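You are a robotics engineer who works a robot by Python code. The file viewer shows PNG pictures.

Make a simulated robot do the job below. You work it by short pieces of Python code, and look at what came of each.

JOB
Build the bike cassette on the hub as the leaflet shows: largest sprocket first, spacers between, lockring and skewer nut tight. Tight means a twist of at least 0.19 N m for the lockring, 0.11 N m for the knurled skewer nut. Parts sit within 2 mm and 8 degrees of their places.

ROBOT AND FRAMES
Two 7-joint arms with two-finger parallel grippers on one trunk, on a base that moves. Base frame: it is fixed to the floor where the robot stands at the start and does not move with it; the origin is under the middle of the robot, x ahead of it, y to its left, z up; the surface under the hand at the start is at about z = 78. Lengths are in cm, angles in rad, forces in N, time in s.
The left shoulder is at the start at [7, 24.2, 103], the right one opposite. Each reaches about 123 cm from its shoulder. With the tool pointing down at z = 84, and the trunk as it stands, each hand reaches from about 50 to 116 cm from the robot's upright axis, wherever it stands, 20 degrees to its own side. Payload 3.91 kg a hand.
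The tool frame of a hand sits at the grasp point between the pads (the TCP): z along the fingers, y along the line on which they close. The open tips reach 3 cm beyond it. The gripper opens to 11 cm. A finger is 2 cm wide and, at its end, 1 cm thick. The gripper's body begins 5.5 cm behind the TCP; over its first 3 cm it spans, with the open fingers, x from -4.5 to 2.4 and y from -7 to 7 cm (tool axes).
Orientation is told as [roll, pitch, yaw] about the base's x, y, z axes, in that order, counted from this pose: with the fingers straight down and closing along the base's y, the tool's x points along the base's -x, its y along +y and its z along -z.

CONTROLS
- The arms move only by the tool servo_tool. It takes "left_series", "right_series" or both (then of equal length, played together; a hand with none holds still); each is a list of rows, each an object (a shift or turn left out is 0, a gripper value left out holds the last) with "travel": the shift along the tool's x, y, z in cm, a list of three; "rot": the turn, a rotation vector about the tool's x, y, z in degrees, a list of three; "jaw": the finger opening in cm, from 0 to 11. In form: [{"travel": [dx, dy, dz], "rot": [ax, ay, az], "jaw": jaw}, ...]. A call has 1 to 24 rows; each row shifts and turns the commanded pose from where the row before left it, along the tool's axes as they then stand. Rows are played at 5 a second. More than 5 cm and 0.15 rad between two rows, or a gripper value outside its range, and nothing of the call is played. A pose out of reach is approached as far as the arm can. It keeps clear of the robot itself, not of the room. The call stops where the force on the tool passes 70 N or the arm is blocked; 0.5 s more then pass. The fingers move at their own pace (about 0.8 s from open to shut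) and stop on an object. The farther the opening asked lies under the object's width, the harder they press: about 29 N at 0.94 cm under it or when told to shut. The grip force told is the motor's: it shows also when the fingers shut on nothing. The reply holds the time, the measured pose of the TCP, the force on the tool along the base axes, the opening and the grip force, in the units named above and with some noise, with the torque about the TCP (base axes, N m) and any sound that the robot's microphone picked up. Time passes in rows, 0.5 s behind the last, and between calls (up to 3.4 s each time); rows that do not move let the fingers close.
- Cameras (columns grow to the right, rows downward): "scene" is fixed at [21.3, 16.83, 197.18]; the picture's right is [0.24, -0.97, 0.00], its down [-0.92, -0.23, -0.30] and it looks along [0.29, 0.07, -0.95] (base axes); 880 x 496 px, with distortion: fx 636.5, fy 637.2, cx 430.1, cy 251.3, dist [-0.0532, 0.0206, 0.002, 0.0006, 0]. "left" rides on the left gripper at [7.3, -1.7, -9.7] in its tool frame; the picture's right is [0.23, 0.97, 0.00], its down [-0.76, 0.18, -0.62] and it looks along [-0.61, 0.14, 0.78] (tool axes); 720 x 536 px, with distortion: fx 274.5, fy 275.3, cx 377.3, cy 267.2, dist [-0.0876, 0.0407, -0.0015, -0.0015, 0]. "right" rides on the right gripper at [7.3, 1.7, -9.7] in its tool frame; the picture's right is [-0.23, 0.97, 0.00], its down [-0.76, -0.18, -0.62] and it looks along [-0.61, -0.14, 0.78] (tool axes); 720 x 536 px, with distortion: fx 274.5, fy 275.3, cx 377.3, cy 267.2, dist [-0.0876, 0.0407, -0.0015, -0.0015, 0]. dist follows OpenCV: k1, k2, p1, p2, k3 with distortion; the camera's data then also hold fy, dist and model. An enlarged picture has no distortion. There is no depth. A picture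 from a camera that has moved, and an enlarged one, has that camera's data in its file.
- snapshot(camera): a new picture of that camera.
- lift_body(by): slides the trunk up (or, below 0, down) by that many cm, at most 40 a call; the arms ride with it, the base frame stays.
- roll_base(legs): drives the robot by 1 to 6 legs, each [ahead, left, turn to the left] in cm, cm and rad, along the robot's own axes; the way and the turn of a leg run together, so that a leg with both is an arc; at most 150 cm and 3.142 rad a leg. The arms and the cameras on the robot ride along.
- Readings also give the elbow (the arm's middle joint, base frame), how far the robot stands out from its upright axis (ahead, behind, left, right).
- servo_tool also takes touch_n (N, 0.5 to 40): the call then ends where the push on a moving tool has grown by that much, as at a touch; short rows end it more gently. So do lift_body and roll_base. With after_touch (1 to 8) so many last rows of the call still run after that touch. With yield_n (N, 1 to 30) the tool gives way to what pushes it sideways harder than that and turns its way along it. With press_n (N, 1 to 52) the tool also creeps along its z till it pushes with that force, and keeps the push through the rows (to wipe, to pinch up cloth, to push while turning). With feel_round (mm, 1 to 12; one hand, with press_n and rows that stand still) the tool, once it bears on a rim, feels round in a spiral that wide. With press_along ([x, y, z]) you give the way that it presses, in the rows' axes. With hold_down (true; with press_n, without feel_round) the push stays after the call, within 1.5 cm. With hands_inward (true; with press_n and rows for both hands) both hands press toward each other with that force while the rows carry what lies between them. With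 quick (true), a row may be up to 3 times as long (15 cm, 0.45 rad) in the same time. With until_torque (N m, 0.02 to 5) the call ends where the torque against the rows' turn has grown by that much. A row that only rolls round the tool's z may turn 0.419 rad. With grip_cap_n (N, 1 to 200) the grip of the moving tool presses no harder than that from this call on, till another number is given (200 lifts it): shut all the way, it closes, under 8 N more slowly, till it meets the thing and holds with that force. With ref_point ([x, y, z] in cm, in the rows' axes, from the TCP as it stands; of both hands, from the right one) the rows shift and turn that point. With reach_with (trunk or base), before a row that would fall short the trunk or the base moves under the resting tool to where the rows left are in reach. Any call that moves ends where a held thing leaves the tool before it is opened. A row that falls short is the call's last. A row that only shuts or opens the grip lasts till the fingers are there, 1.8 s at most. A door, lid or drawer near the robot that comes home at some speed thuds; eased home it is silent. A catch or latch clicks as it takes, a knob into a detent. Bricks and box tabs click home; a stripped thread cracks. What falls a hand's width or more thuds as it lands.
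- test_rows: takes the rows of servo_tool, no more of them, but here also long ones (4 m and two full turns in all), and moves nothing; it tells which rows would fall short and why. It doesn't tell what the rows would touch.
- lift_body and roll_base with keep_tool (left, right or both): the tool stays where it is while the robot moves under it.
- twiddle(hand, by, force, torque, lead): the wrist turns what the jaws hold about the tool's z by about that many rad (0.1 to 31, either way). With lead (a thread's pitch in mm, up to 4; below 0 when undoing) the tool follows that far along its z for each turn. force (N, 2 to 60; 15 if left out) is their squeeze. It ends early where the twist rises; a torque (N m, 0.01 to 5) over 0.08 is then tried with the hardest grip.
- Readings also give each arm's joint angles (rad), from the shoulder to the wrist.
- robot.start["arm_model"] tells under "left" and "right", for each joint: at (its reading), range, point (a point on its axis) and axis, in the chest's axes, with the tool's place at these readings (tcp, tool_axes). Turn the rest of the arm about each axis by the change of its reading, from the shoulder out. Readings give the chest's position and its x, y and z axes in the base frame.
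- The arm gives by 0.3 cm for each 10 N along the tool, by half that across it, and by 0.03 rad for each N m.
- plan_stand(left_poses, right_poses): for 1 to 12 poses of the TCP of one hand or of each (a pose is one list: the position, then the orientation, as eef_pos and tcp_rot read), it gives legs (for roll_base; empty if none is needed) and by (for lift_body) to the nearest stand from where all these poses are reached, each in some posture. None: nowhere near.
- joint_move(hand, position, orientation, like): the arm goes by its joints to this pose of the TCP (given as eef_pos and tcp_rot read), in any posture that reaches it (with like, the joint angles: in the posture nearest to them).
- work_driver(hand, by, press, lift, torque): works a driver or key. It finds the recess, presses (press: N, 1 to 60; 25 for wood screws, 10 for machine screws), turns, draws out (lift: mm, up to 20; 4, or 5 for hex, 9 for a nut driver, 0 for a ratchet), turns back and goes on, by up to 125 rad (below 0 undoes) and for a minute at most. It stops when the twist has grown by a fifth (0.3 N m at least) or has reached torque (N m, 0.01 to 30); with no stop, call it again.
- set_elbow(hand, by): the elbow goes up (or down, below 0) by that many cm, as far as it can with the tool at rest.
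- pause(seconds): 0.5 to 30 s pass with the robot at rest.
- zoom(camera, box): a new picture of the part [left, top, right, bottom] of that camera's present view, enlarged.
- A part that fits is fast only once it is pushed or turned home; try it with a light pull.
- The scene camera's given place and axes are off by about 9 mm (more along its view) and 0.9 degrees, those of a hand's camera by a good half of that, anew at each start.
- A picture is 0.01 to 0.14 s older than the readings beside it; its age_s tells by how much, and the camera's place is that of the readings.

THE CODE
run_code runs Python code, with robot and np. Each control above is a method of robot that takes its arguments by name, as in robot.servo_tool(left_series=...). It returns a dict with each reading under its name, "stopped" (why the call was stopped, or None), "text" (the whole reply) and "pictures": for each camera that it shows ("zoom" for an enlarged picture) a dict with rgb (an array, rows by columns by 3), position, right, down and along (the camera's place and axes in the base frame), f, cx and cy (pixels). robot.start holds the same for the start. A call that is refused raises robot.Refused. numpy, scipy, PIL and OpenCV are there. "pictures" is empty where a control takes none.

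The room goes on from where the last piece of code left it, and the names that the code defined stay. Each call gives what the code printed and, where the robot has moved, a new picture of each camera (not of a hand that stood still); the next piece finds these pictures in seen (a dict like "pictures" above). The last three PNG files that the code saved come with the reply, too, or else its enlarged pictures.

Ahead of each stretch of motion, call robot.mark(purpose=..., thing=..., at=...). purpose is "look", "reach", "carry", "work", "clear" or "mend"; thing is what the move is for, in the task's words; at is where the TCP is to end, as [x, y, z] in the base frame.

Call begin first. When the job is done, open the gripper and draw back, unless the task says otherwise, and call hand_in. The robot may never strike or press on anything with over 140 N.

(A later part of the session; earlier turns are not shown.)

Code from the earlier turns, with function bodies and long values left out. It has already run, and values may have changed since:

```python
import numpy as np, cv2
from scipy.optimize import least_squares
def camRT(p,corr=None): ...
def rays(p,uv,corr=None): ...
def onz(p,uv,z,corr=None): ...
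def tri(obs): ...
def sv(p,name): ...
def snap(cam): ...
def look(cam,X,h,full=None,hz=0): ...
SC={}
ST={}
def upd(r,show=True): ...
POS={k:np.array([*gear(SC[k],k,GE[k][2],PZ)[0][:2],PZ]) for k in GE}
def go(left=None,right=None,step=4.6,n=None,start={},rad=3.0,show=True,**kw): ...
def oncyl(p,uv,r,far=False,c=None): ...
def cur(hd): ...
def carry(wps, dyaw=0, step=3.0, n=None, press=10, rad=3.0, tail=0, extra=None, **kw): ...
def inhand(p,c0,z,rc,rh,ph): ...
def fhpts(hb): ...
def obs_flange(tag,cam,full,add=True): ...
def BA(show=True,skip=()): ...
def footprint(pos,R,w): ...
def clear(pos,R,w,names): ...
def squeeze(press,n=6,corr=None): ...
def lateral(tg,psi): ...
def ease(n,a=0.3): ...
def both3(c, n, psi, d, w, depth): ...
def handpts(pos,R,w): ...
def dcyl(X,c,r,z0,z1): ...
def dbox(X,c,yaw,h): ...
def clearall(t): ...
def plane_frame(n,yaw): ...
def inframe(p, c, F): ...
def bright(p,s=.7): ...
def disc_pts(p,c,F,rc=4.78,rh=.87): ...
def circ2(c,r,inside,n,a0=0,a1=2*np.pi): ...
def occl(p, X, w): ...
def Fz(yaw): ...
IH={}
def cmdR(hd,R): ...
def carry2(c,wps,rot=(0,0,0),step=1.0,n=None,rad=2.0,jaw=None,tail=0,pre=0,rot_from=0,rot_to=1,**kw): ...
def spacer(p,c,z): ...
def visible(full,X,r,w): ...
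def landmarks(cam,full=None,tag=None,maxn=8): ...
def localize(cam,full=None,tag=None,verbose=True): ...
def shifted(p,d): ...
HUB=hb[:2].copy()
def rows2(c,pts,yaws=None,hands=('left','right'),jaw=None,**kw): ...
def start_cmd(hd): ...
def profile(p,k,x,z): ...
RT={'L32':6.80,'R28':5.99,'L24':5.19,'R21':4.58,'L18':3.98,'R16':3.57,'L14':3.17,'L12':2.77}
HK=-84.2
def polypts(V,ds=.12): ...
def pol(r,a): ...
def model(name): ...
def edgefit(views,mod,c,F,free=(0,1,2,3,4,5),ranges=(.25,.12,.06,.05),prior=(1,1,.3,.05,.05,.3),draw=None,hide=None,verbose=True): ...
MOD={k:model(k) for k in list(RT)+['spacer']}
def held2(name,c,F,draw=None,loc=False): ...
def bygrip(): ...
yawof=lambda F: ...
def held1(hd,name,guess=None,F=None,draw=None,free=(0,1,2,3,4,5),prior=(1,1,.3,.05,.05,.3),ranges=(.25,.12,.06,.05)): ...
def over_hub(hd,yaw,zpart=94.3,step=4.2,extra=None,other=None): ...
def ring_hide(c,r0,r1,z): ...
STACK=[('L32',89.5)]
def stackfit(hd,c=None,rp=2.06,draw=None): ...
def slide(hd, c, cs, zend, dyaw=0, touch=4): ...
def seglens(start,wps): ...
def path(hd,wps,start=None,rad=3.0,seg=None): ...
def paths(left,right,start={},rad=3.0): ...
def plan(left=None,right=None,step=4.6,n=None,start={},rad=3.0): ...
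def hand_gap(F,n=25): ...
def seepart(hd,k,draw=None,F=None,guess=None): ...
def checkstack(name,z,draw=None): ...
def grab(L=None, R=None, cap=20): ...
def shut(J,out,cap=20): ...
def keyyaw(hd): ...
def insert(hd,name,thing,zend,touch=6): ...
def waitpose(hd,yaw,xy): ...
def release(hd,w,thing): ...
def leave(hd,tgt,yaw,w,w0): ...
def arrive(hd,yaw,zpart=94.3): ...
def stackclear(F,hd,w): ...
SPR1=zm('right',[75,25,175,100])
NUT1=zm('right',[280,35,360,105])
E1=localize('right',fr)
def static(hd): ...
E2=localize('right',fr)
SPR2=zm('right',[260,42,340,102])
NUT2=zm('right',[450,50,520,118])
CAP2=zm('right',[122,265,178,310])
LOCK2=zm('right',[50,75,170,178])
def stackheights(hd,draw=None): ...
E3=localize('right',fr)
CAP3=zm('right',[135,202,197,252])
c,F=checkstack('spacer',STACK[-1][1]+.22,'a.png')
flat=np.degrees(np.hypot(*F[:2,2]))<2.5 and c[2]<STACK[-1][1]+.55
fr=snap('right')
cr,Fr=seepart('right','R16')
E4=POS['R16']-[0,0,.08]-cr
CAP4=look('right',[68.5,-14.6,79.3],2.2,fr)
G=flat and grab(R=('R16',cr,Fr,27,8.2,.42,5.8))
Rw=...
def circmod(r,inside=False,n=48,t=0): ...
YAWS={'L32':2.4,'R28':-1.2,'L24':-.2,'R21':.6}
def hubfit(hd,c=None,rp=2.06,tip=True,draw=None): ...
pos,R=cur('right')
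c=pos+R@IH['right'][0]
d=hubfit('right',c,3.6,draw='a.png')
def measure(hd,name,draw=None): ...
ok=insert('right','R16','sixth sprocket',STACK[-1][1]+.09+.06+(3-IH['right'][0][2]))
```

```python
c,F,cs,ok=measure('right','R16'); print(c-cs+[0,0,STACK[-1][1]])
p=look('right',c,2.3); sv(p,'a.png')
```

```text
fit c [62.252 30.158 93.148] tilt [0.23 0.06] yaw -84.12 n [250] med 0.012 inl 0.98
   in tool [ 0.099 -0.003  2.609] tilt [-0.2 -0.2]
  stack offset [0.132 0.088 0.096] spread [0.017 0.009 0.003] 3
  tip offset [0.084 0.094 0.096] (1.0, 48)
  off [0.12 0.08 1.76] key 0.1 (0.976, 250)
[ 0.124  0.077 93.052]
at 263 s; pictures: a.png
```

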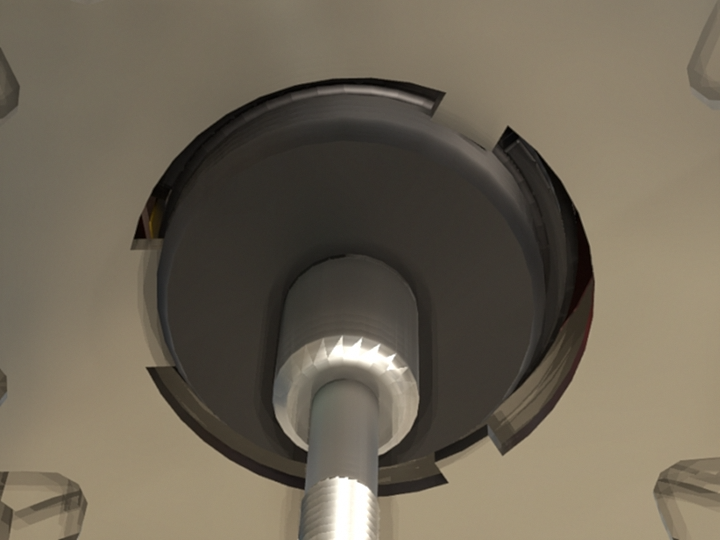

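```python
def slide(hd,c,cs,zend,dyaw=0,touch=4,gain=.8,first=-.15):
    dz=cs[2]-STACK[-1][1]; z=c[2]-dz; zs=[z+first]
    while zs[-1]>zend+.01:
        s=.22 if 92.3<zs[-1]<93.8 else .4 if zs[-1]>93 else (.45 if zs[-1]>zend+.7 else .2)
        zs.append(max(zend,zs[-1]-s))
    xy=c[:2]+gain*(cs[:2]-c[:2])
    return rows2(c,[[xy[0],xy[1],q+dz] for q in zs],yaws=[dyaw]*len(zs),hands=(hd,),touch_n=touch)
robot.mark(purpose='carry',thing='sixth sprocket',at=[HUB[0],HUB[1],94.4])
r=slide('right',c,cs,91.82,0,6,first=.08)
c,F,cs,ok=measure('right','R16',draw='a.png'); print(c-cs+[0,0,STACK[-1][1]])
```

```text
t 265.0 stopped=None
 left pos [54.08 58.51 85.78] rpy [ -0.1   0.6 -49.6] F [ 0.3  0.3 -0.1] M [0.   0.02 0.03] w 7.28 g 0.1
 right pos [61.99 30.02 94.45] rpy [ 0.1  0.3 17.3] F [0.  1.8 0.5] M [ 0.02 -0.02 -0.03] w 6.79 g 18.8
['right [62.2  29.97 94.42] rpy [-0.06  0.13 17.13]']
fit c [62.115 29.932 91.78 ] tilt [ 0.2  -0.05] yaw -84.17 n [240] med 0.011 inl 0.91
   in tool [ 0.087 -0.008  2.636] tilt [-0.  -0.2]
  stack offset [ 0.114 -0.021 -0.054] spread [0.019 0.01  0.004] 3
  tip offset [ 0.077 -0.013 -0.054] (1.0, 46)
  off [-0.   -0.04  0.54] key 0.0 (0.9125, 240)
[-0.001 -0.041 91.834]
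at 265 s; pictures: scene, right, a.png
```

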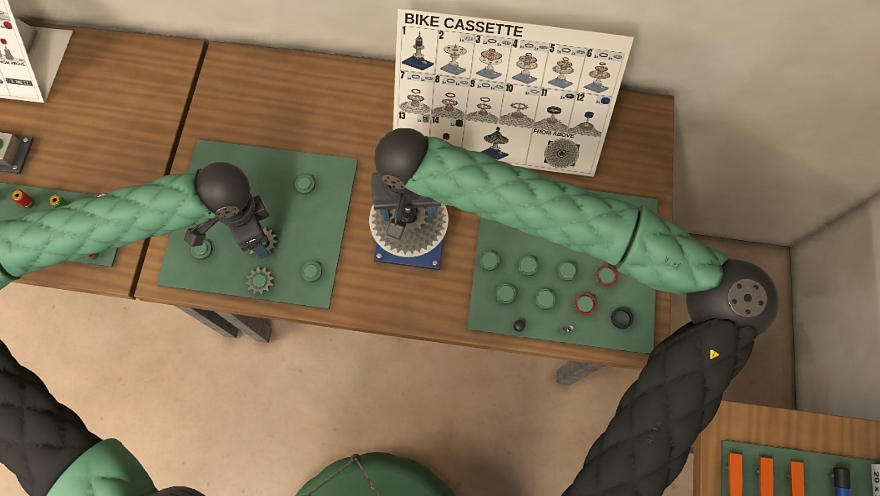

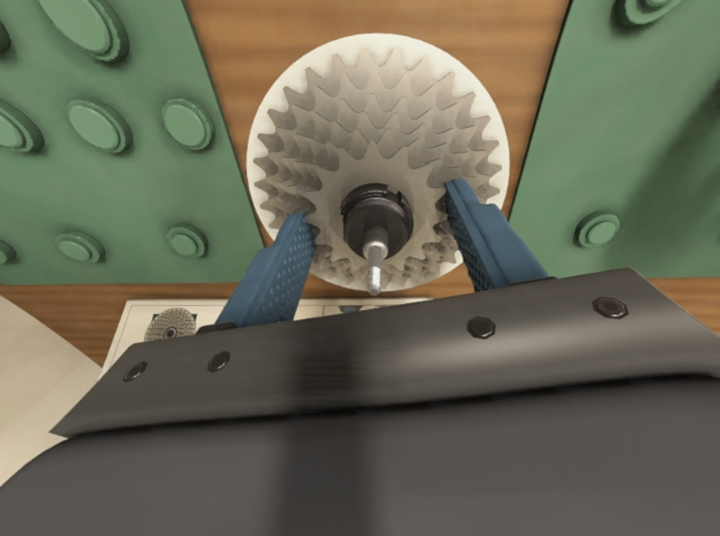

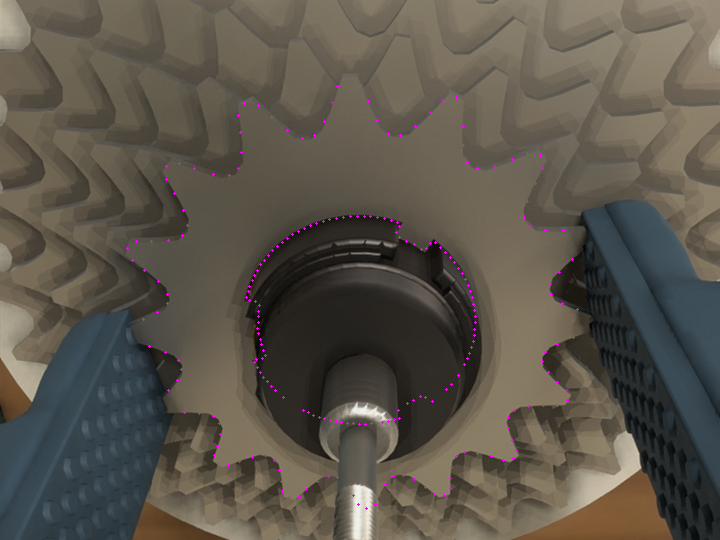

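```python
release('right',8.0,'sixth sprocket'); STACK.append(('R16',91.73))
c,F=held1('right','R16',np.r_[HUB,91.75],Fz(HK)); d=hubfit('right',tip=False); print('true z',c[2]-d[2]); G=None
if np.degrees(np.hypot(*F[:2,2]))<1.5:
    Rw=leave('right',POS['s7'],25,5.6,8.0)
    robot.mark(purpose='reach',thing='spacer and seventh sprocket',at=Rw[-1][0])
    r=go(right=Rw,step=4.4,rad=2.5)
    fr=snap('right'); cr,Fr=seepart('right','s7'); cl,Fl=seepart('left','L14'); E5=localize('right',fr)
    LOCK5=look('right',[56.1,-13.0,79],3,fr); SPR5=look('right',[51.4,-3.6,79.2],2,fr,hz=.7); sv(np.hstack([LOCK5['rgb'],SPR5['rgb']]),'a.png')
    G=grab(('L14',cl,Fl,-49.2,7.3,.40,5.0),('s7',cr,Fr,25,5.0,.32,3.65))
if G:
    Lw=waitpose('left',keyyaw('left'),(57,51)); Rw=over_hub('right',25)
    F_=paths(Lw,Rw,rad=2.5); g=hand_gap(F_).min(); print(g,stackclear(F_,'right',4.1),stackclear(F_,'left',6))
    if g>3:
        robot.mark(purpose='carry',thing='spacer',at=Rw[-1][0].round(1).tolist())
        r=go(Lw,Rw,step=3.9,rad=2.5)
        ok=insert('right','spacer','spacer',STACK[-1][1]+.09+.04+.28); print(ok)
```

```text
fit c [62.122 29.94  91.758] tilt [-0.19  0.23] yaw -84.08 n [253] med 0.010 inl 0.93
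   in tool [ 0.128 -0.035  2.581] tilt [0.3 0.2]
  stack offset [ 0.124 -0.025 -0.075] spread [0.019 0.01  0.006] 3
true z 91.83346687393576
rows 16
t 269.8 stopped=None
 left pos [54.09 58.28 85.74] rpy [ -0.1   0.7 -49.6] F [-0.4  0.4 -0.2] M [ 0.    0.   -0.02] w 7.28 g 0.1
 right pos [56.72 -5.74 85.5 ] rpy [-0.2 -0.2 24.9] F [-0.1 -0.5  0.2] M [ 0.02  0.01 -0.01] w 5.57 g 0.1
fit c [57.064 -5.594 79.742] tilt [0. 0.] yaw 0.00 n [162] med 0.004 inl 1.00
   in tool [-0.056 -0.106  5.809] tilt [-0.3 -0.3]
fit c [54.044 58.385 79.591] tilt [0. 0.] yaw -49.14 n [246] med 0.010 inl 1.00
   in tool [-0.094 -0.004  6.11 ] tilt [ 0.5 -0. ]
right view error [-0.144 -0.046 -0.036] ['s7'] res [0.01]
fit c [54.086 58.347 79.738] tilt [0. 0.] yaw -49.17 n [246] med 0.009 inl 1.00
   in tool [ 0.025 -0.061  2.482] tilt [-0.2  0. ]
fit c [56.957 -5.574 79.698] tilt [0. 0.] yaw 0.00 n [162] med 0.004 inl 1.00
   in tool [ 0.001 -0.029  2.582] tilt [0.2 0.4]
t 272.8 stopped=None
 left pos [54.09 58.32 82.07] rpy [ -0.1   0.2 -49.6] F [-0.7 -0.4 -0.2] M [ 0.   -0.02 -0.03] w 6.04 g 16.7
 right pos [56.77 -5.65 82.38] rpy [ 0.6  0.4 25.1] F [0.  0.1 1.2] M [-0.04  0.    0.01] w 4.06 g 10.5
fit c [54.084 58.283 79.797] tilt [-0.05 -0.14] yaw -49.11 n [236] med 0.009 inl 1.00
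   in tool [ 0.022 -0.024  2.468] tilt [-0.2 -0.3]
fit c [56.955 -5.622 79.732] tilt [-0.39 -0.33] yaw -0.00 n [142] med 0.004 inl 1.00
   in tool [-0.029 -0.003  2.689] tilt [0.8 0.3]
8.8 4.3 15.3
rows 18
t 277.6 stopped=None
 left pos [ 56.92  51.08 100.52] rpy [  0.1   0.3 -84.4] F [0.3 0.2 0.7] M [-0.01  0.02  0.03] w 6.04 g 17.2
 right pos [61.76 29.98 96.88] rpy [ 0.1 -0.2 25.1] F [ 0.  -0.3 -0.2] M [-0.01 -0.04 -0.02] w 4.06 g 10.6
fit c [61.845 29.853 94.246] tilt [-0.95 -0.  ] yaw -0.13 n [142] med 0.003 inl 0.96
   in tool [-0.03  -0.     2.692] tilt [0.6 0.4]
  stack offset [ 0.042 -0.083 -0.05 ] spread [0.022 0.005 0.006] 3
  tip offset [ 0.012 -0.082 -0.05 ] (1.0, 48)
  off [-0.2  -0.05  2.57]  (0.9647887323943662, 142)
t 279.8 stopped=None
 left pos [ 56.92  51.13 100.5 ] rpy [  0.1   0.2 -84.4] F [ 0.7 -0.4 -0.4] M [ 0.01  0.05 -0.01] w 6.04 g 17.5
 right pos [61.81 30.02 94.89] rpy [ 0.1 -0.3 25. ] F [3.7 0.4 3.8] M [ 0.02 -0.14 -0.01] w 4.06 g 10.5
['right [61.93 29.81 94.78] rpy [ 0.01 -0.47 25.05]']
fit c [61.968 29.835 92.113] tilt [-2.02 -0.42] yaw -0.09 n [137] med 0.005 inl 0.90
   in tool [-0.026  0.002  2.666] tilt [1.5 0.5]
  part z 92.11 wanted 92.14000000000001
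True
at 280 s; pictures: scene, right, left, a.png, left.png, right.png
```

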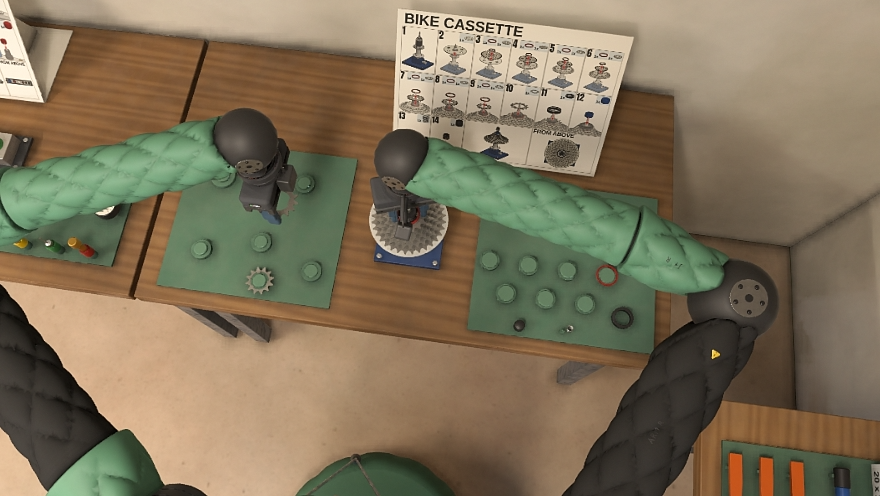

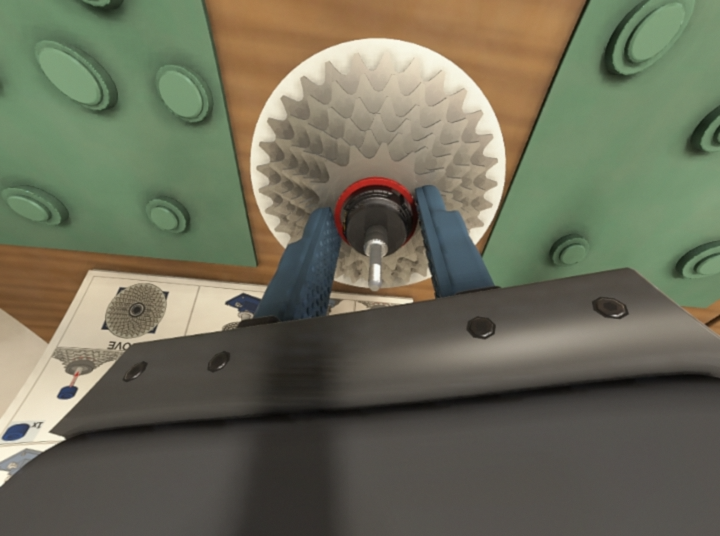

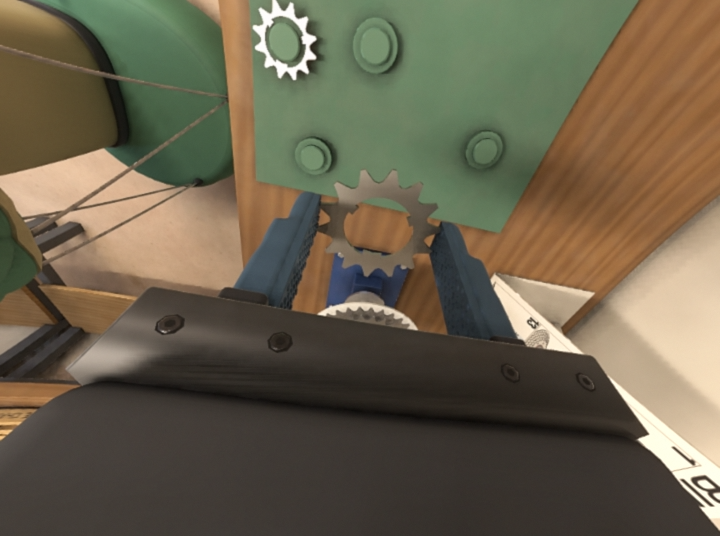

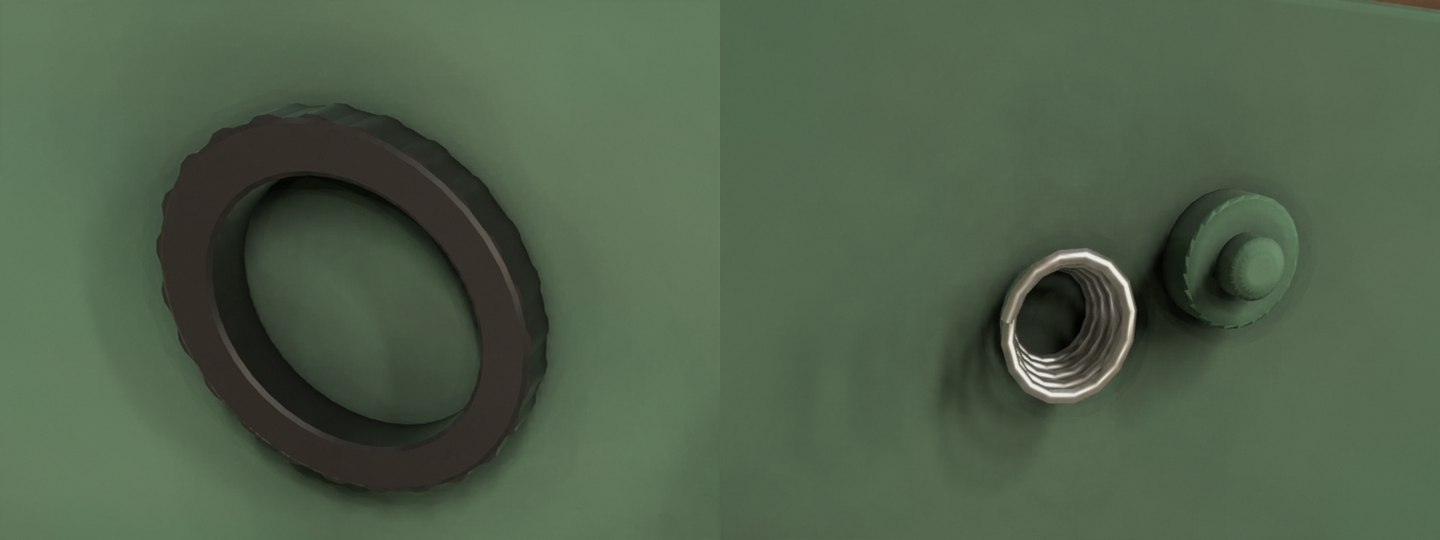

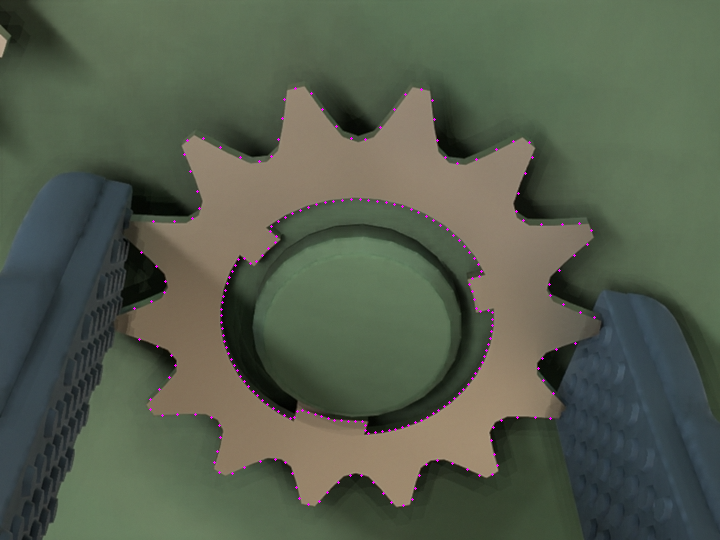

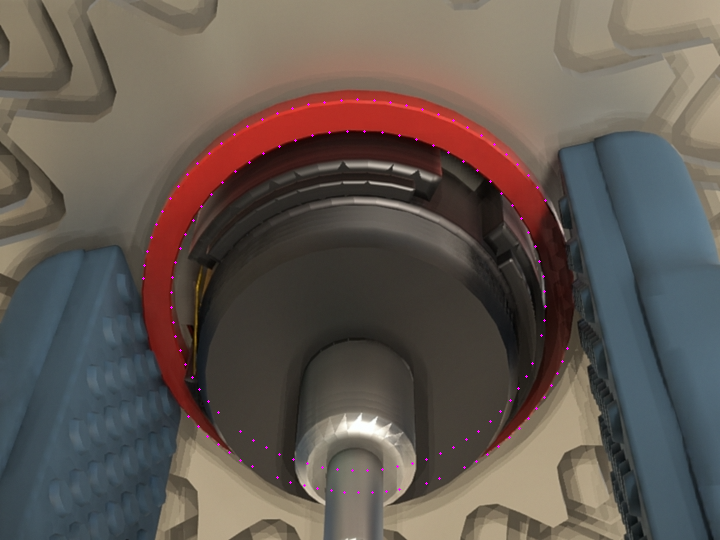

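```python
STACK[-1]=('R16',91.75)
robot.mark(purpose='clear',thing='spacer',at=[HUB[0],HUB[1],101.6])
r=upd(robot.servo_tool(right_series=[{'travel':[0,0,-.12],'jaw':4.6},{'jaw':5.6}]),False)
c,F=held1('right','spacer',np.r_[HUB,91.97]+hubfit('right',tip=False),draw='a.png')
Rw=leave('right',POS['s4'],25,5.6,5.6); Lw=arrive('left',keyyaw('left'))
F_=paths(Lw,Rw,rad=2.5); g=hand_gap(F_).min(); print(g)
if g>3 and np.degrees(np.hypot(*F[:2,2]))<3:
    robot.mark(purpose='carry',thing='seventh sprocket',at=Lw[-1][0].round(1).tolist())
    r=go(Lw,Rw,step=3.9,rad=2.5)
    ok=insert('left','L14','seventh sprocket',STACK[-1][1]+.09+.06+(3-IH['left'][0][2])); print(ok)
```

```text
stack offset [ 0.033 -0.135 -0.147] spread [0.021 0.007 0.005] 3
fit c [62.021 29.866 91.947] tilt [-0.08 -0.16] yaw -0.00 n [156] med 0.004 inl 0.94
   in tool [-0.083 -0.019  2.83 ] tilt [-0.2 -0.1]
6.8
rows 19
t 285.6 stopped=None
 left pos [62.12 30.17 96.52] rpy [  0.    0.  -84.5] F [-0.3  0.  -0.4] M [-0.03 -0.05 -0.02] w 6.04 g 17.3
 right pos [63.47 -8.75 85.76] rpy [ 0.   0.2 25.1] F [-1.1 -0.5  0.2] M [-0.02 -0.01 -0.01] w 5.57 g 0.2
fit c [62.229 30.211 94.186] tilt [-0.77  0.18] yaw -84.12 n [234] med 0.013 inl 0.98
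   in tool [ 0.013 -0.021  2.482] tilt [ 0.1 -0.6]
  stack offset [0.055 0.081 0.034] spread [0.019 0.017 0.01 ] 3
  tip offset [0.012 0.091 0.034] (1.0, 48)
  off [0.18 0.14 2.4 ] key 0.1 (0.9786324786324786, 234)
t 287.5 stopped=None
 left pos [61.95 29.97 95.01] rpy [  0.    0.  -84.5] F [ 0.6  1.  -1.3] M [-0.01 -0.01  0.  ] w 6.04 g 17.4
 right pos [63.46 -8.77 85.75] rpy [ 0.1  0.2 25.1] F [ 0.9 -0.8  0.3] M [ 0.   -0.01 -0.01] w 5.57 g 0.0
['left [62.11 29.9  94.96] rpy [  0.05  -0.15 -84.31]']
fit c [62.093 29.899 92.459] tilt [-0.35 -0.19] yaw -84.01 n [227] med 0.012 inl 0.91
   in tool [ 0.008 -0.022  2.502] tilt [-0.3 -0.3]
  part z 92.46 wanted 92.4320391377851
True
at 287 s; pictures: scene, right, left, a.png, left.png
```

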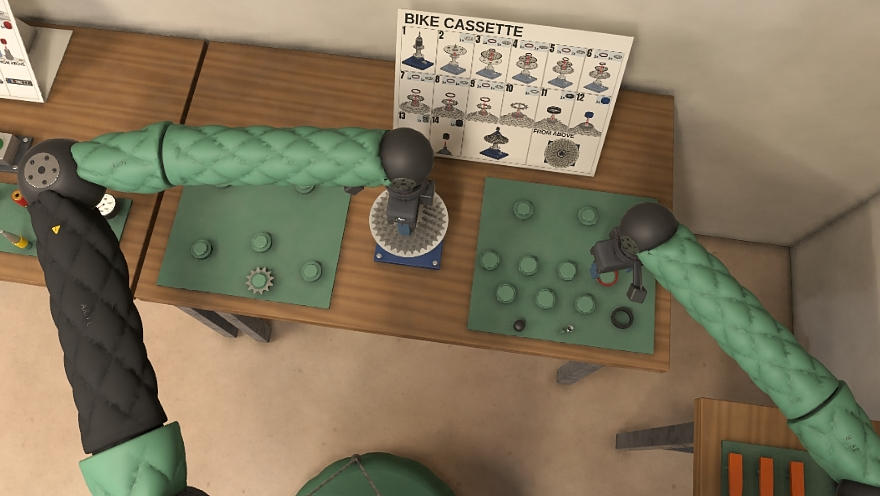

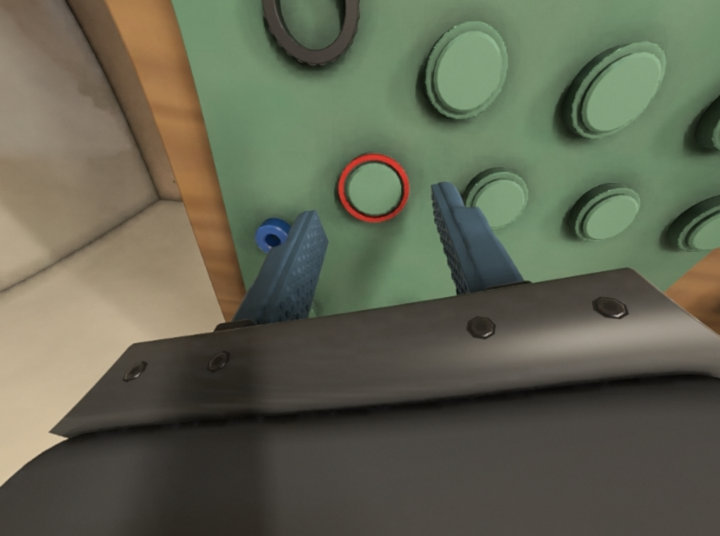

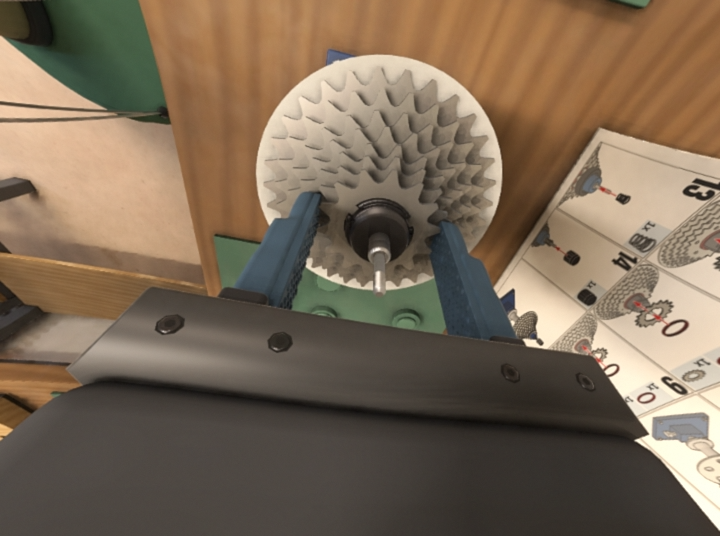

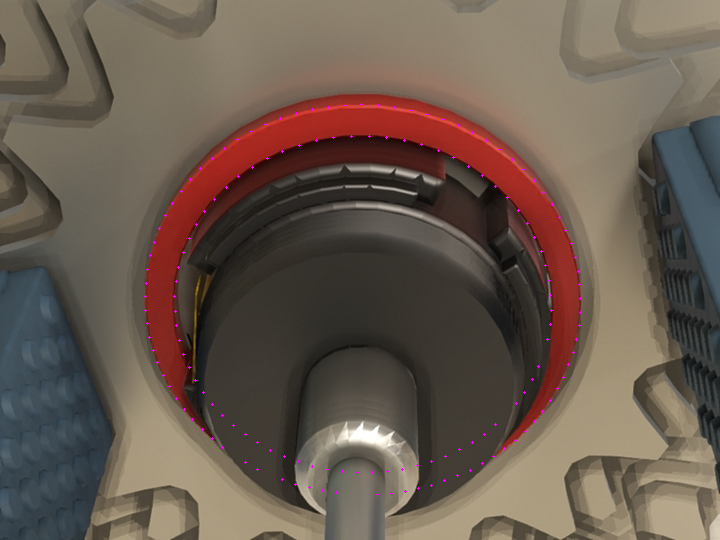

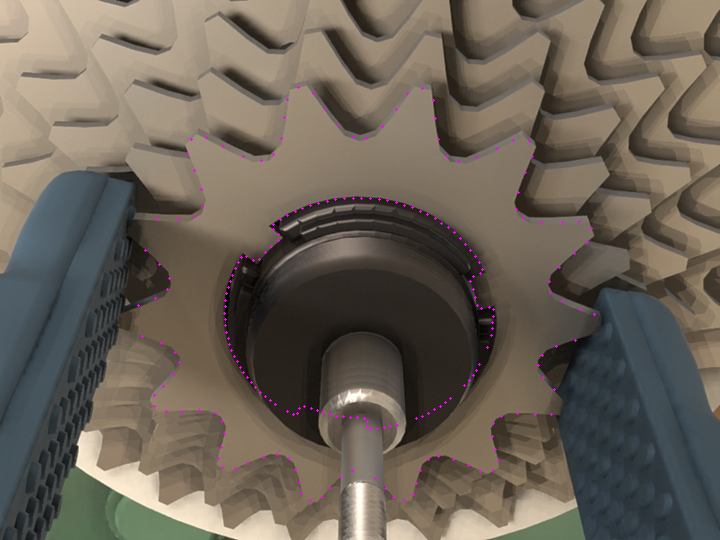

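```python
fr=snap('right'); cr,Fr=seepart('right','s4'); E6=localize('right',fr); LOCK6=look('right',[56.1,-13.0,79],3,fr)
release('left',7.2,'seventh sprocket')
d=hubfit('left',tip=False); c,F=held1('left','L14',np.r_[HUB,92.3]+d,Fz(HK)); print('true z',c[2]-d[2]); flat=np.degrees(np.hypot(*F[:2,2]))<1.5 and c[2]-d[2]<92.42
STACK.append(('L14',92.27))
robot.mark(purpose='reach',thing='spacer',at=(cr+[0,0,2.7]).round(1).tolist())
G=flat and grab(R=('s4',cr,Fr,25,5.0,.28,3.65))
if G:
    Lw=leave('left',POS['L12'],-79.2,6.5,7.2); Rw=over_hub('right',25)
    F_=paths(Lw,Rw,rad=2.5); g=hand_gap(F_).min(); print(g,stackclear(F_,'right',4.1))
    if g>3:
        robot.mark(purpose='carry',thing='spacer',at=Rw[-1][0].round(1).tolist())
        r=go(Lw,Rw,step=3.9,rad=2.5)
        ok=insert('right','spacer','spacer',STACK[-1][1]+.09+.03+(3-IH['right'][0][2])); print(ok)
```

```text
fit c [63.565 -8.898 79.641] tilt [0. 0.] yaw 0.00 n [162] med 0.004 inl 1.00
   in tool [ 0.151 -0.151  5.931] tilt [0.1 0. ]
right view error [-0.068  0.103 -0.018] ['s4'] res [0.01]
  stack offset [-0.081 -0.008 -0.015] spread [0.019 0.013 0.006] 3
fit c [61.928 30.014 92.279] tilt [0.07 0.57] yaw -84.08 n [238] med 0.010 inl 0.92
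   in tool [0.084 0.049 2.616] tilt [0.4 0. ]
true z 92.29397844178163
fit c [63.529 -8.889 79.814] tilt [0. 0.] yaw 0.00 n [162] med 0.004 inl 1.00
   in tool [-0.147  0.045  2.832] tilt [0.2 0.1]
t 290.0 stopped=None
 left pos [61.94 29.95 94.98] rpy [ -0.1   0.1 -84.5] F [-0.7  0.2 -0.4] M [-0.01  0.01  0.  ] w 7.18 g 0.0
 right pos [63.38 -8.9  82.49] rpy [-0.3  0.4 25.1] F [0.8 0.7 0.8] M [-0.02  0.01  0.01] w 4.03 g 12.0
fit c [63.484 -8.904 79.776] tilt [-0.28 -0.23] yaw -0.00 n [140] med 0.004 inl 1.00
   in tool [-0.193 -0.002  2.829] tilt [ 0.6 -0.3]
16.0 4.4
rows 19
t 294.9 stopped=None
 left pos [46.74 56.25 85.52] rpy [  0.2   0.3 -79.4] F [-0.2 -0.9 -0.6] M [-0.01  0.02  0.01] w 6.48 g 0.0
 right pos [62.02 29.92 97.07] rpy [ 0.4 -0.1 25. ] F [-0.2 -1.   0.3] M [-0.02  0.01 -0.01] w 4.03 g 11.4
fit c [62.206 30.082 94.293] tilt [-0.35 -0.86] yaw -0.10 n [139] med 0.002 inl 0.98
   in tool [-0.193  0.002  2.828] tilt [ 0.4 -0.3]
  stack offset [ 0.031  0.037 -0.022] spread [0.023 0.006 0.01 ] 3
  tip offset [-0.002  0.04  -0.022] (1.0, 45)
  off [0.17 0.05 2.05]  (0.9784172661870504, 139)
t 296.9 stopped=None
 left pos [46.74 56.26 85.52] rpy [  0.2   0.3 -79.4] F [0.3 0.5 0.6] M [-0.03 -0.01 -0.03] w 6.48 g 0.1
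 right pos [61.8  29.89 95.35] rpy [ 0.2  0.1 25. ] F [ 0.2 -0.4  0.9] M [-0.01  0.01  0.01] w 4.03 g 11.9
['right [61.79 29.89 95.39] rpy [ 0.16 -0.09 24.84]']
fit c [61.956 29.97  92.577] tilt [-0.07 -0.65] yaw -0.29 n [135] med 0.004 inl 0.97
   in tool [-0.181  0.006  2.799] tilt [ 0.2 -0.4]
  part z 92.58 wanted 92.56055590275267
True
at 297 s; pictures: scene, right, left, right.png
```

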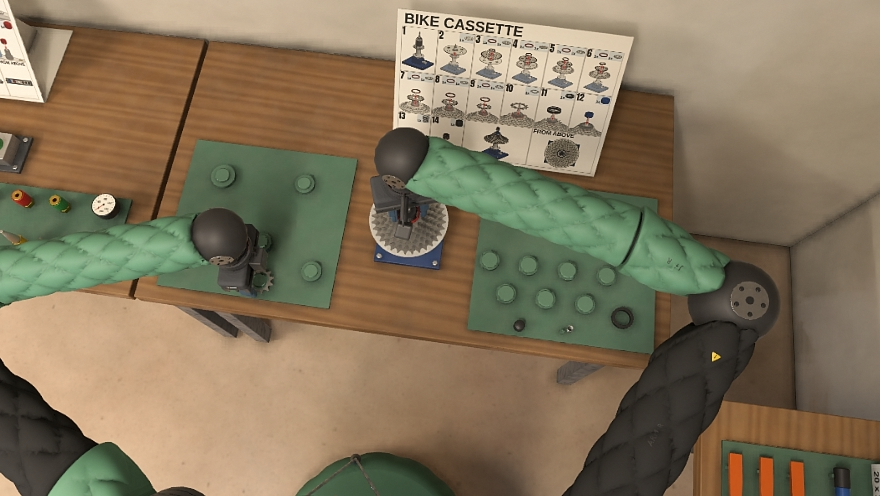

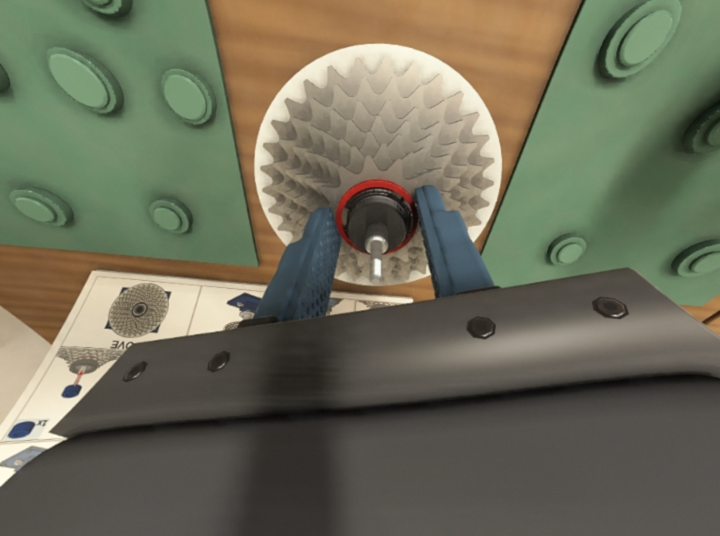

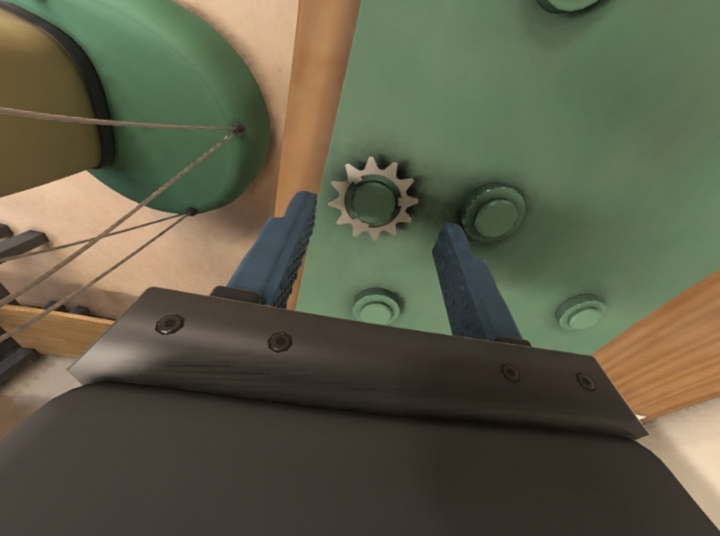

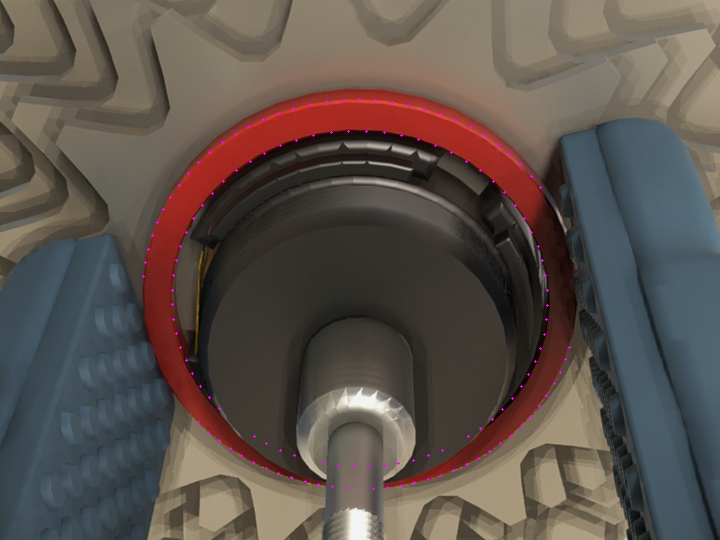

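```python
def circle3(obs,c,r):
    R_=[rays(p,np.array(u,float)) for p,u in obs]
    def res(x): return np.concatenate([np.linalg.norm((t+D*((x[2]-t[2])/D[:,2])[:,None])[:,:2]-x[:2],axis=1)-x[3] for t,D in R_])
    s=least_squares(res,np.r_[c,r],loss='soft_l1',f_scale=.02); return s.x,np.abs(s.fun).max().round(3)
LK2=shifted(LOCK2,E2); LK5=shifted(LOCK5,E5); LK6=shifted(LOCK6,E6)
o2=lambda L:[(u-720,v-540) for u,v in L]
print('lock bore top',circle3([(LK2,o2([(903,742),(922,692),(975,674),(1095,715),(1200,830),(1233,920),(1212,968),(1165,980),(1060,945),(950,858)])),(LK5,[(213,260),(235,203),(308,176),(400,205),(465,280),(482,360),(455,420),(392,440),(300,415),(235,345)])],[56.1,-13,79.3],1.45))
print('lock bore bottom',circle3([(LK2,o2([(970,732),(985,690),(995,810),(1070,895),(1150,950),(1200,965)])),(LK5,[(245,245),(265,195),(265,330),(330,395),(400,423),(440,422)])],[56.1,-13,78.6],1.45))
sv(np.hstack([CAP3['rgb'],LOCK6['rgb']]),'a.png')
sv(np.hstack([SC['nut']['rgb'][:,190:690],SC['cap']['rgb'][:,190:690],SC['spring']['rgb'][:,190:690]]),'b.png')
CP2=shifted(CAP2,E2); CP3=shifted(CAP3,E3); CP4=shifted(CAP4,E4); o3=lambda L:[(u,v-540) for u,v in L]
print('cap top face edge',circle3([(CP2,o3([(137,790),(170,753),(250,740),(370,772),(470,850),(507,915),(480,962),(400,976),(270,945),(170,865)])),(CP4,[(148,80),(160,170),(215,265),(325,323),(430,270),(490,160),(506,60)])],[68.5,-14.6,79.8],1.1))
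print('cap bore top',circle3([(CP2,o3([(243,828),(258,806),(300,799),(365,820),(415,875),(400,902),(360,909),(290,885)])),(CP4,[(246,110),(265,35),(328,2),(390,35),(410,95),(385,175),(328,206),(268,175)])],[68.5,-14.6,79.7],.53))
print('cap bottom',onz(CP2,(590,215),78.6),[oncyl(CP2,u,1.2,c=np.array([68.5,-14.6])) for u in[(450,110),(540,165)]])
SP1=shifted(SPR1,E1); SP2=shifted(SPR2,E2); SP5=shifted(SPR5,E5)
print('spring top',circle3([(SP1,[(160,172),(235,195),(300,260),(338,330),(305,394),(235,378),(170,325)]),(SP2,[(200,171),(270,196),(322,265),(338,335),(305,418),(250,434),(175,405),(130,320)]),(SP5,[(365,249),(405,270),(417,315),(395,378),(345,403),(300,385),(282,330),(310,268)])],[51.4,-3.6,80],.6))
print('spring peg top',tri([(SP1,(388,186)),(SP2,(474,198)),(SP5,(537,266))]))
print('spring bottom',circle3([(SP1,[(439,320),(425,280),(420,355)]),(SP2,[(358,320),(345,265),(345,365)])],[51.4,-3.6,78.65],.45))
NT1=shifted(NUT1,E1); NT2=shifted(NUT2,E2)
print('nut dome circle',circle3([(NT1,[(320,168),(385,200),(418,280),(390,385),(320,415),(245,375),(214,280),(250,195)]),(NT2,[(440,160),(495,185),(511,240),(475,335),(370,401),(315,375),(301,315),(345,215)])],[49.8,5.6,80.3],.55))
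print('nut top edge',circle3([(NT1,[(164,265),(205,140),(310,92),(425,150),(478,290),(440,440),(345,479),(225,425)]),(NT2,[(556,235),(520,120),(440,82),(310,135),(232,310),(260,420),(350,461),(480,400)])],[49.8,5.6,80.2],.95))
```

```text
lock bore top (array([ 55.916, -12.966,  79.668,   1.46 ]), np.float64(0.105))
lock bore bottom (array([ 55.939, -12.97 ,  78.781,   1.515]), np.float64(0.062))
cap top face edge (array([ 68.281, -14.763,  79.889,   1.103]), np.float64(0.051))
cap bore top (array([ 68.307, -14.764,  79.805,   0.512]), np.float64(0.1))
cap bottom [ 68.261 -13.817  78.6  ] ['z 78.69 ang 171.7 miss 0.00', 'z 78.83 ang 140.3 miss 0.00']
spring top (array([51.483, -3.628, 79.897,  0.585]), np.float64(0.044))
spring peg top (array([50.703, -2.283, 80.138]), [0.028, 0.006, 0.026])
spring bottom (array([51.504, -3.573, 78.744,  0.379]), np.float64(0.007))
nut dome circle (array([49.796,  5.762, 80.615,  0.603]), np.float64(0.059))
nut top edge (array([49.804,  5.755, 80.386,  0.951]), np.float64(0.028))
at 297 s; pictures: a.png, b.png
```

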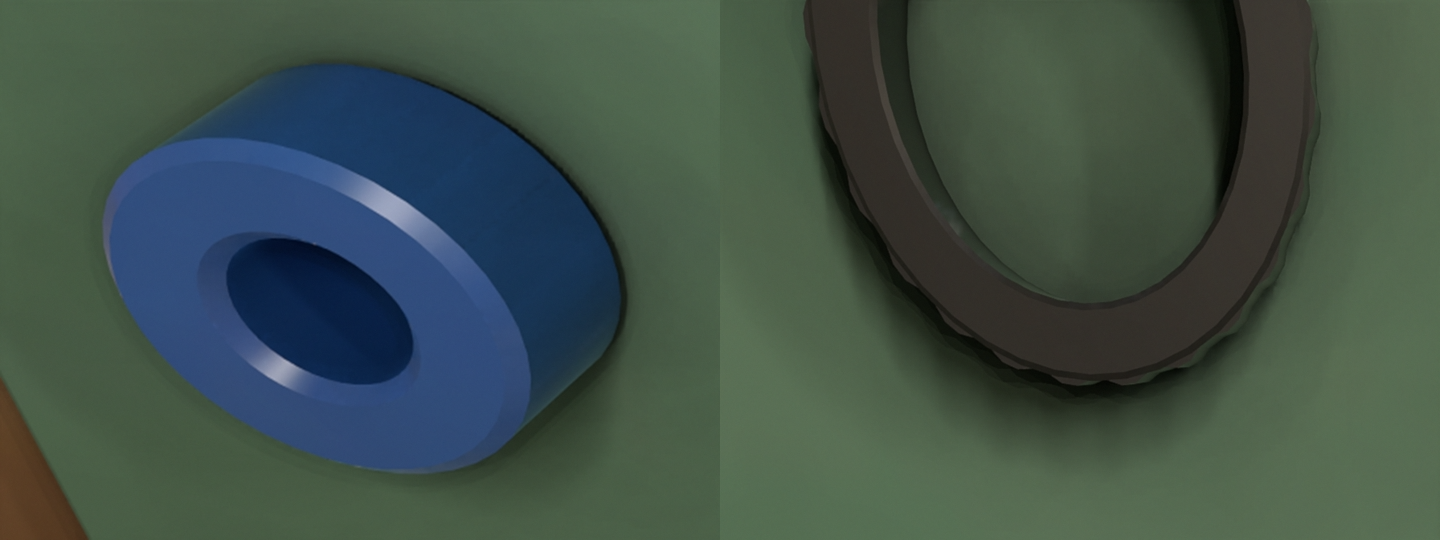

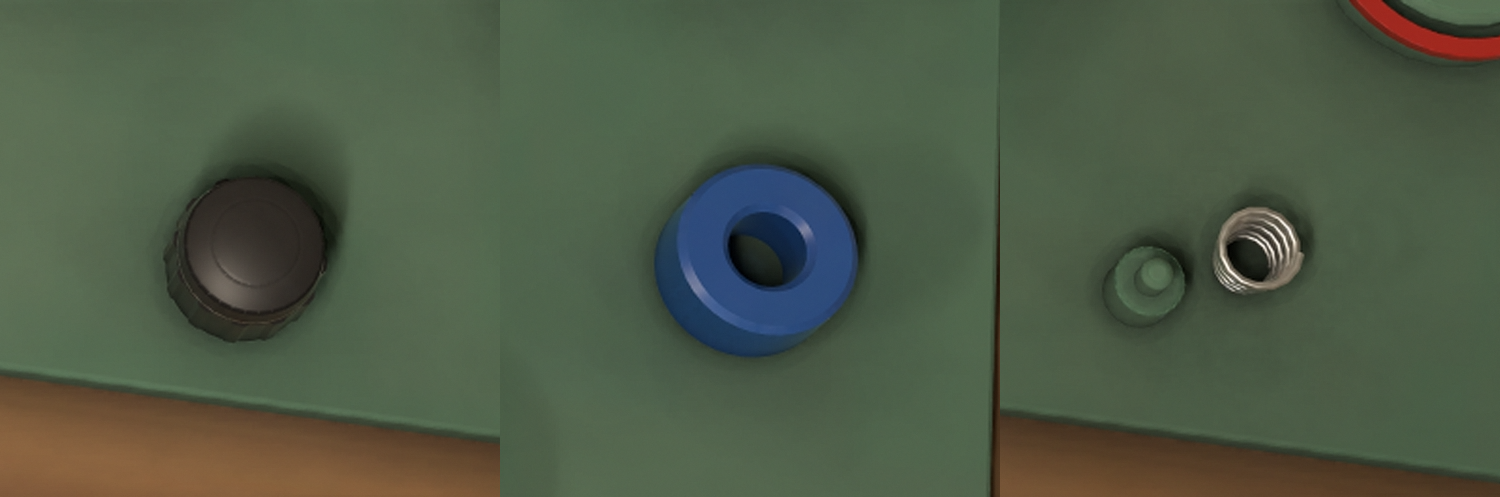

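```python
sv(snap('scene')['rgb'],'a.png'); sv(snap('right')['rgb'],'b.png'); sv(snap('left')['rgb'],'c.png')
```

```text
at 297 s; pictures: a.png, b.png, c.png
```

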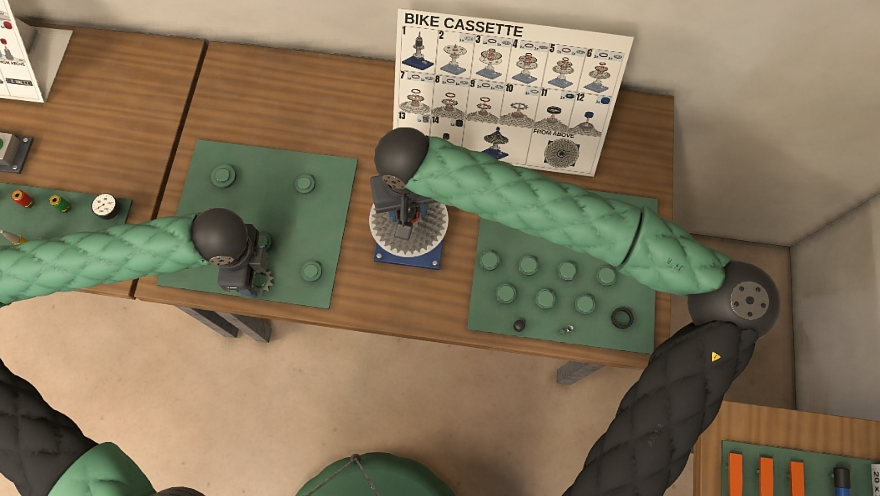

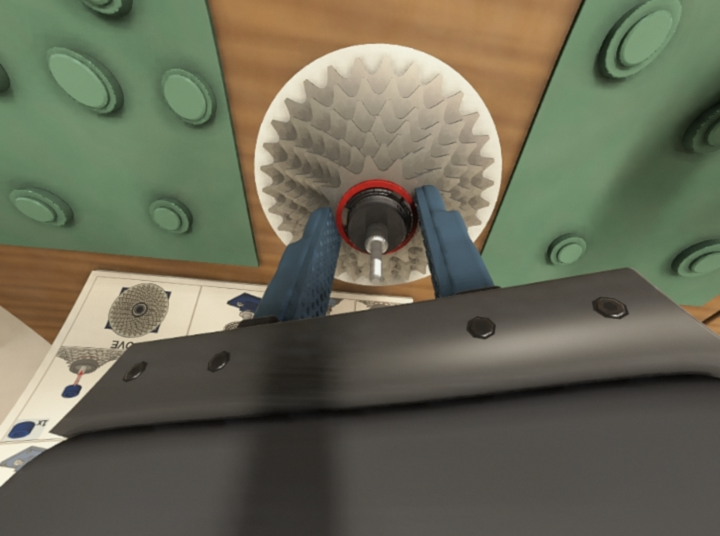

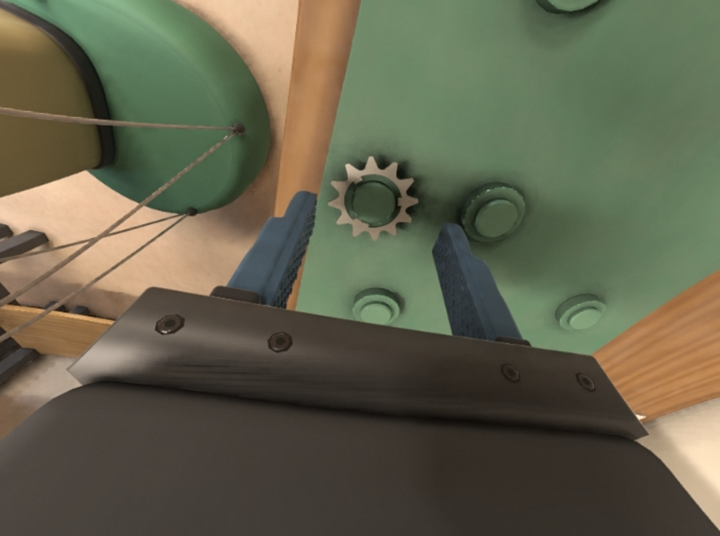

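```python
r=release('right',5.6,'spacer'); upd(r)
c,F=held1('right','spacer',np.r_[HUB,92.52],np.eye(3),draw='right.png')
d=hubfit('right',c,2.06); print('spacer rel',c-d-np.r_[HUB,0])
cl,Fl=seepart('left','L12',draw='left.png'); print(yawof(Fl))
print(MOD['L12'][2],MOD['L14'][2],MOD['spacer'][2])
```

```text
t 297.6 stopped=None
 left pos [46.74 56.26 85.52] rpy [  0.2   0.3 -79.4] F [ 0.5 -0.1  0.4] M [ 0.02  0.01 -0.04] w 6.48 g 0.1
 right pos [61.75 29.91 95.36] rpy [ 0.2  0.2 25. ] F [0.2 0.2 2.2] M [-0.02 -0.02 -0.01] w 5.68 g 0.4
fit c [61.993 29.899 92.641] tilt [ 0.32 -0.23] yaw 0.00 n [156] med 0.004 inl 0.96
   in tool [-0.162 -0.103  2.815] tilt [-0.3 -0.2]
  stack offset [ 0.019 -0.06   0.068] spread [0.021 0.006 0.007] 3
  tip offset [-0.017 -0.057  0.068] (1.0, 48)
spacer rel [-0.046 -0.03  92.573]
fit c [46.496 56.071 79.699] tilt [0. 0.] yaw -94.24 n [228] med 0.013 inl 1.00
   in tool [-0.176 -0.322  5.946] tilt [0.2 0.3]
-94.23588899038332
0.18 0.18 0.25
at 298 s; pictures: scene, right, right.png, left.png
```

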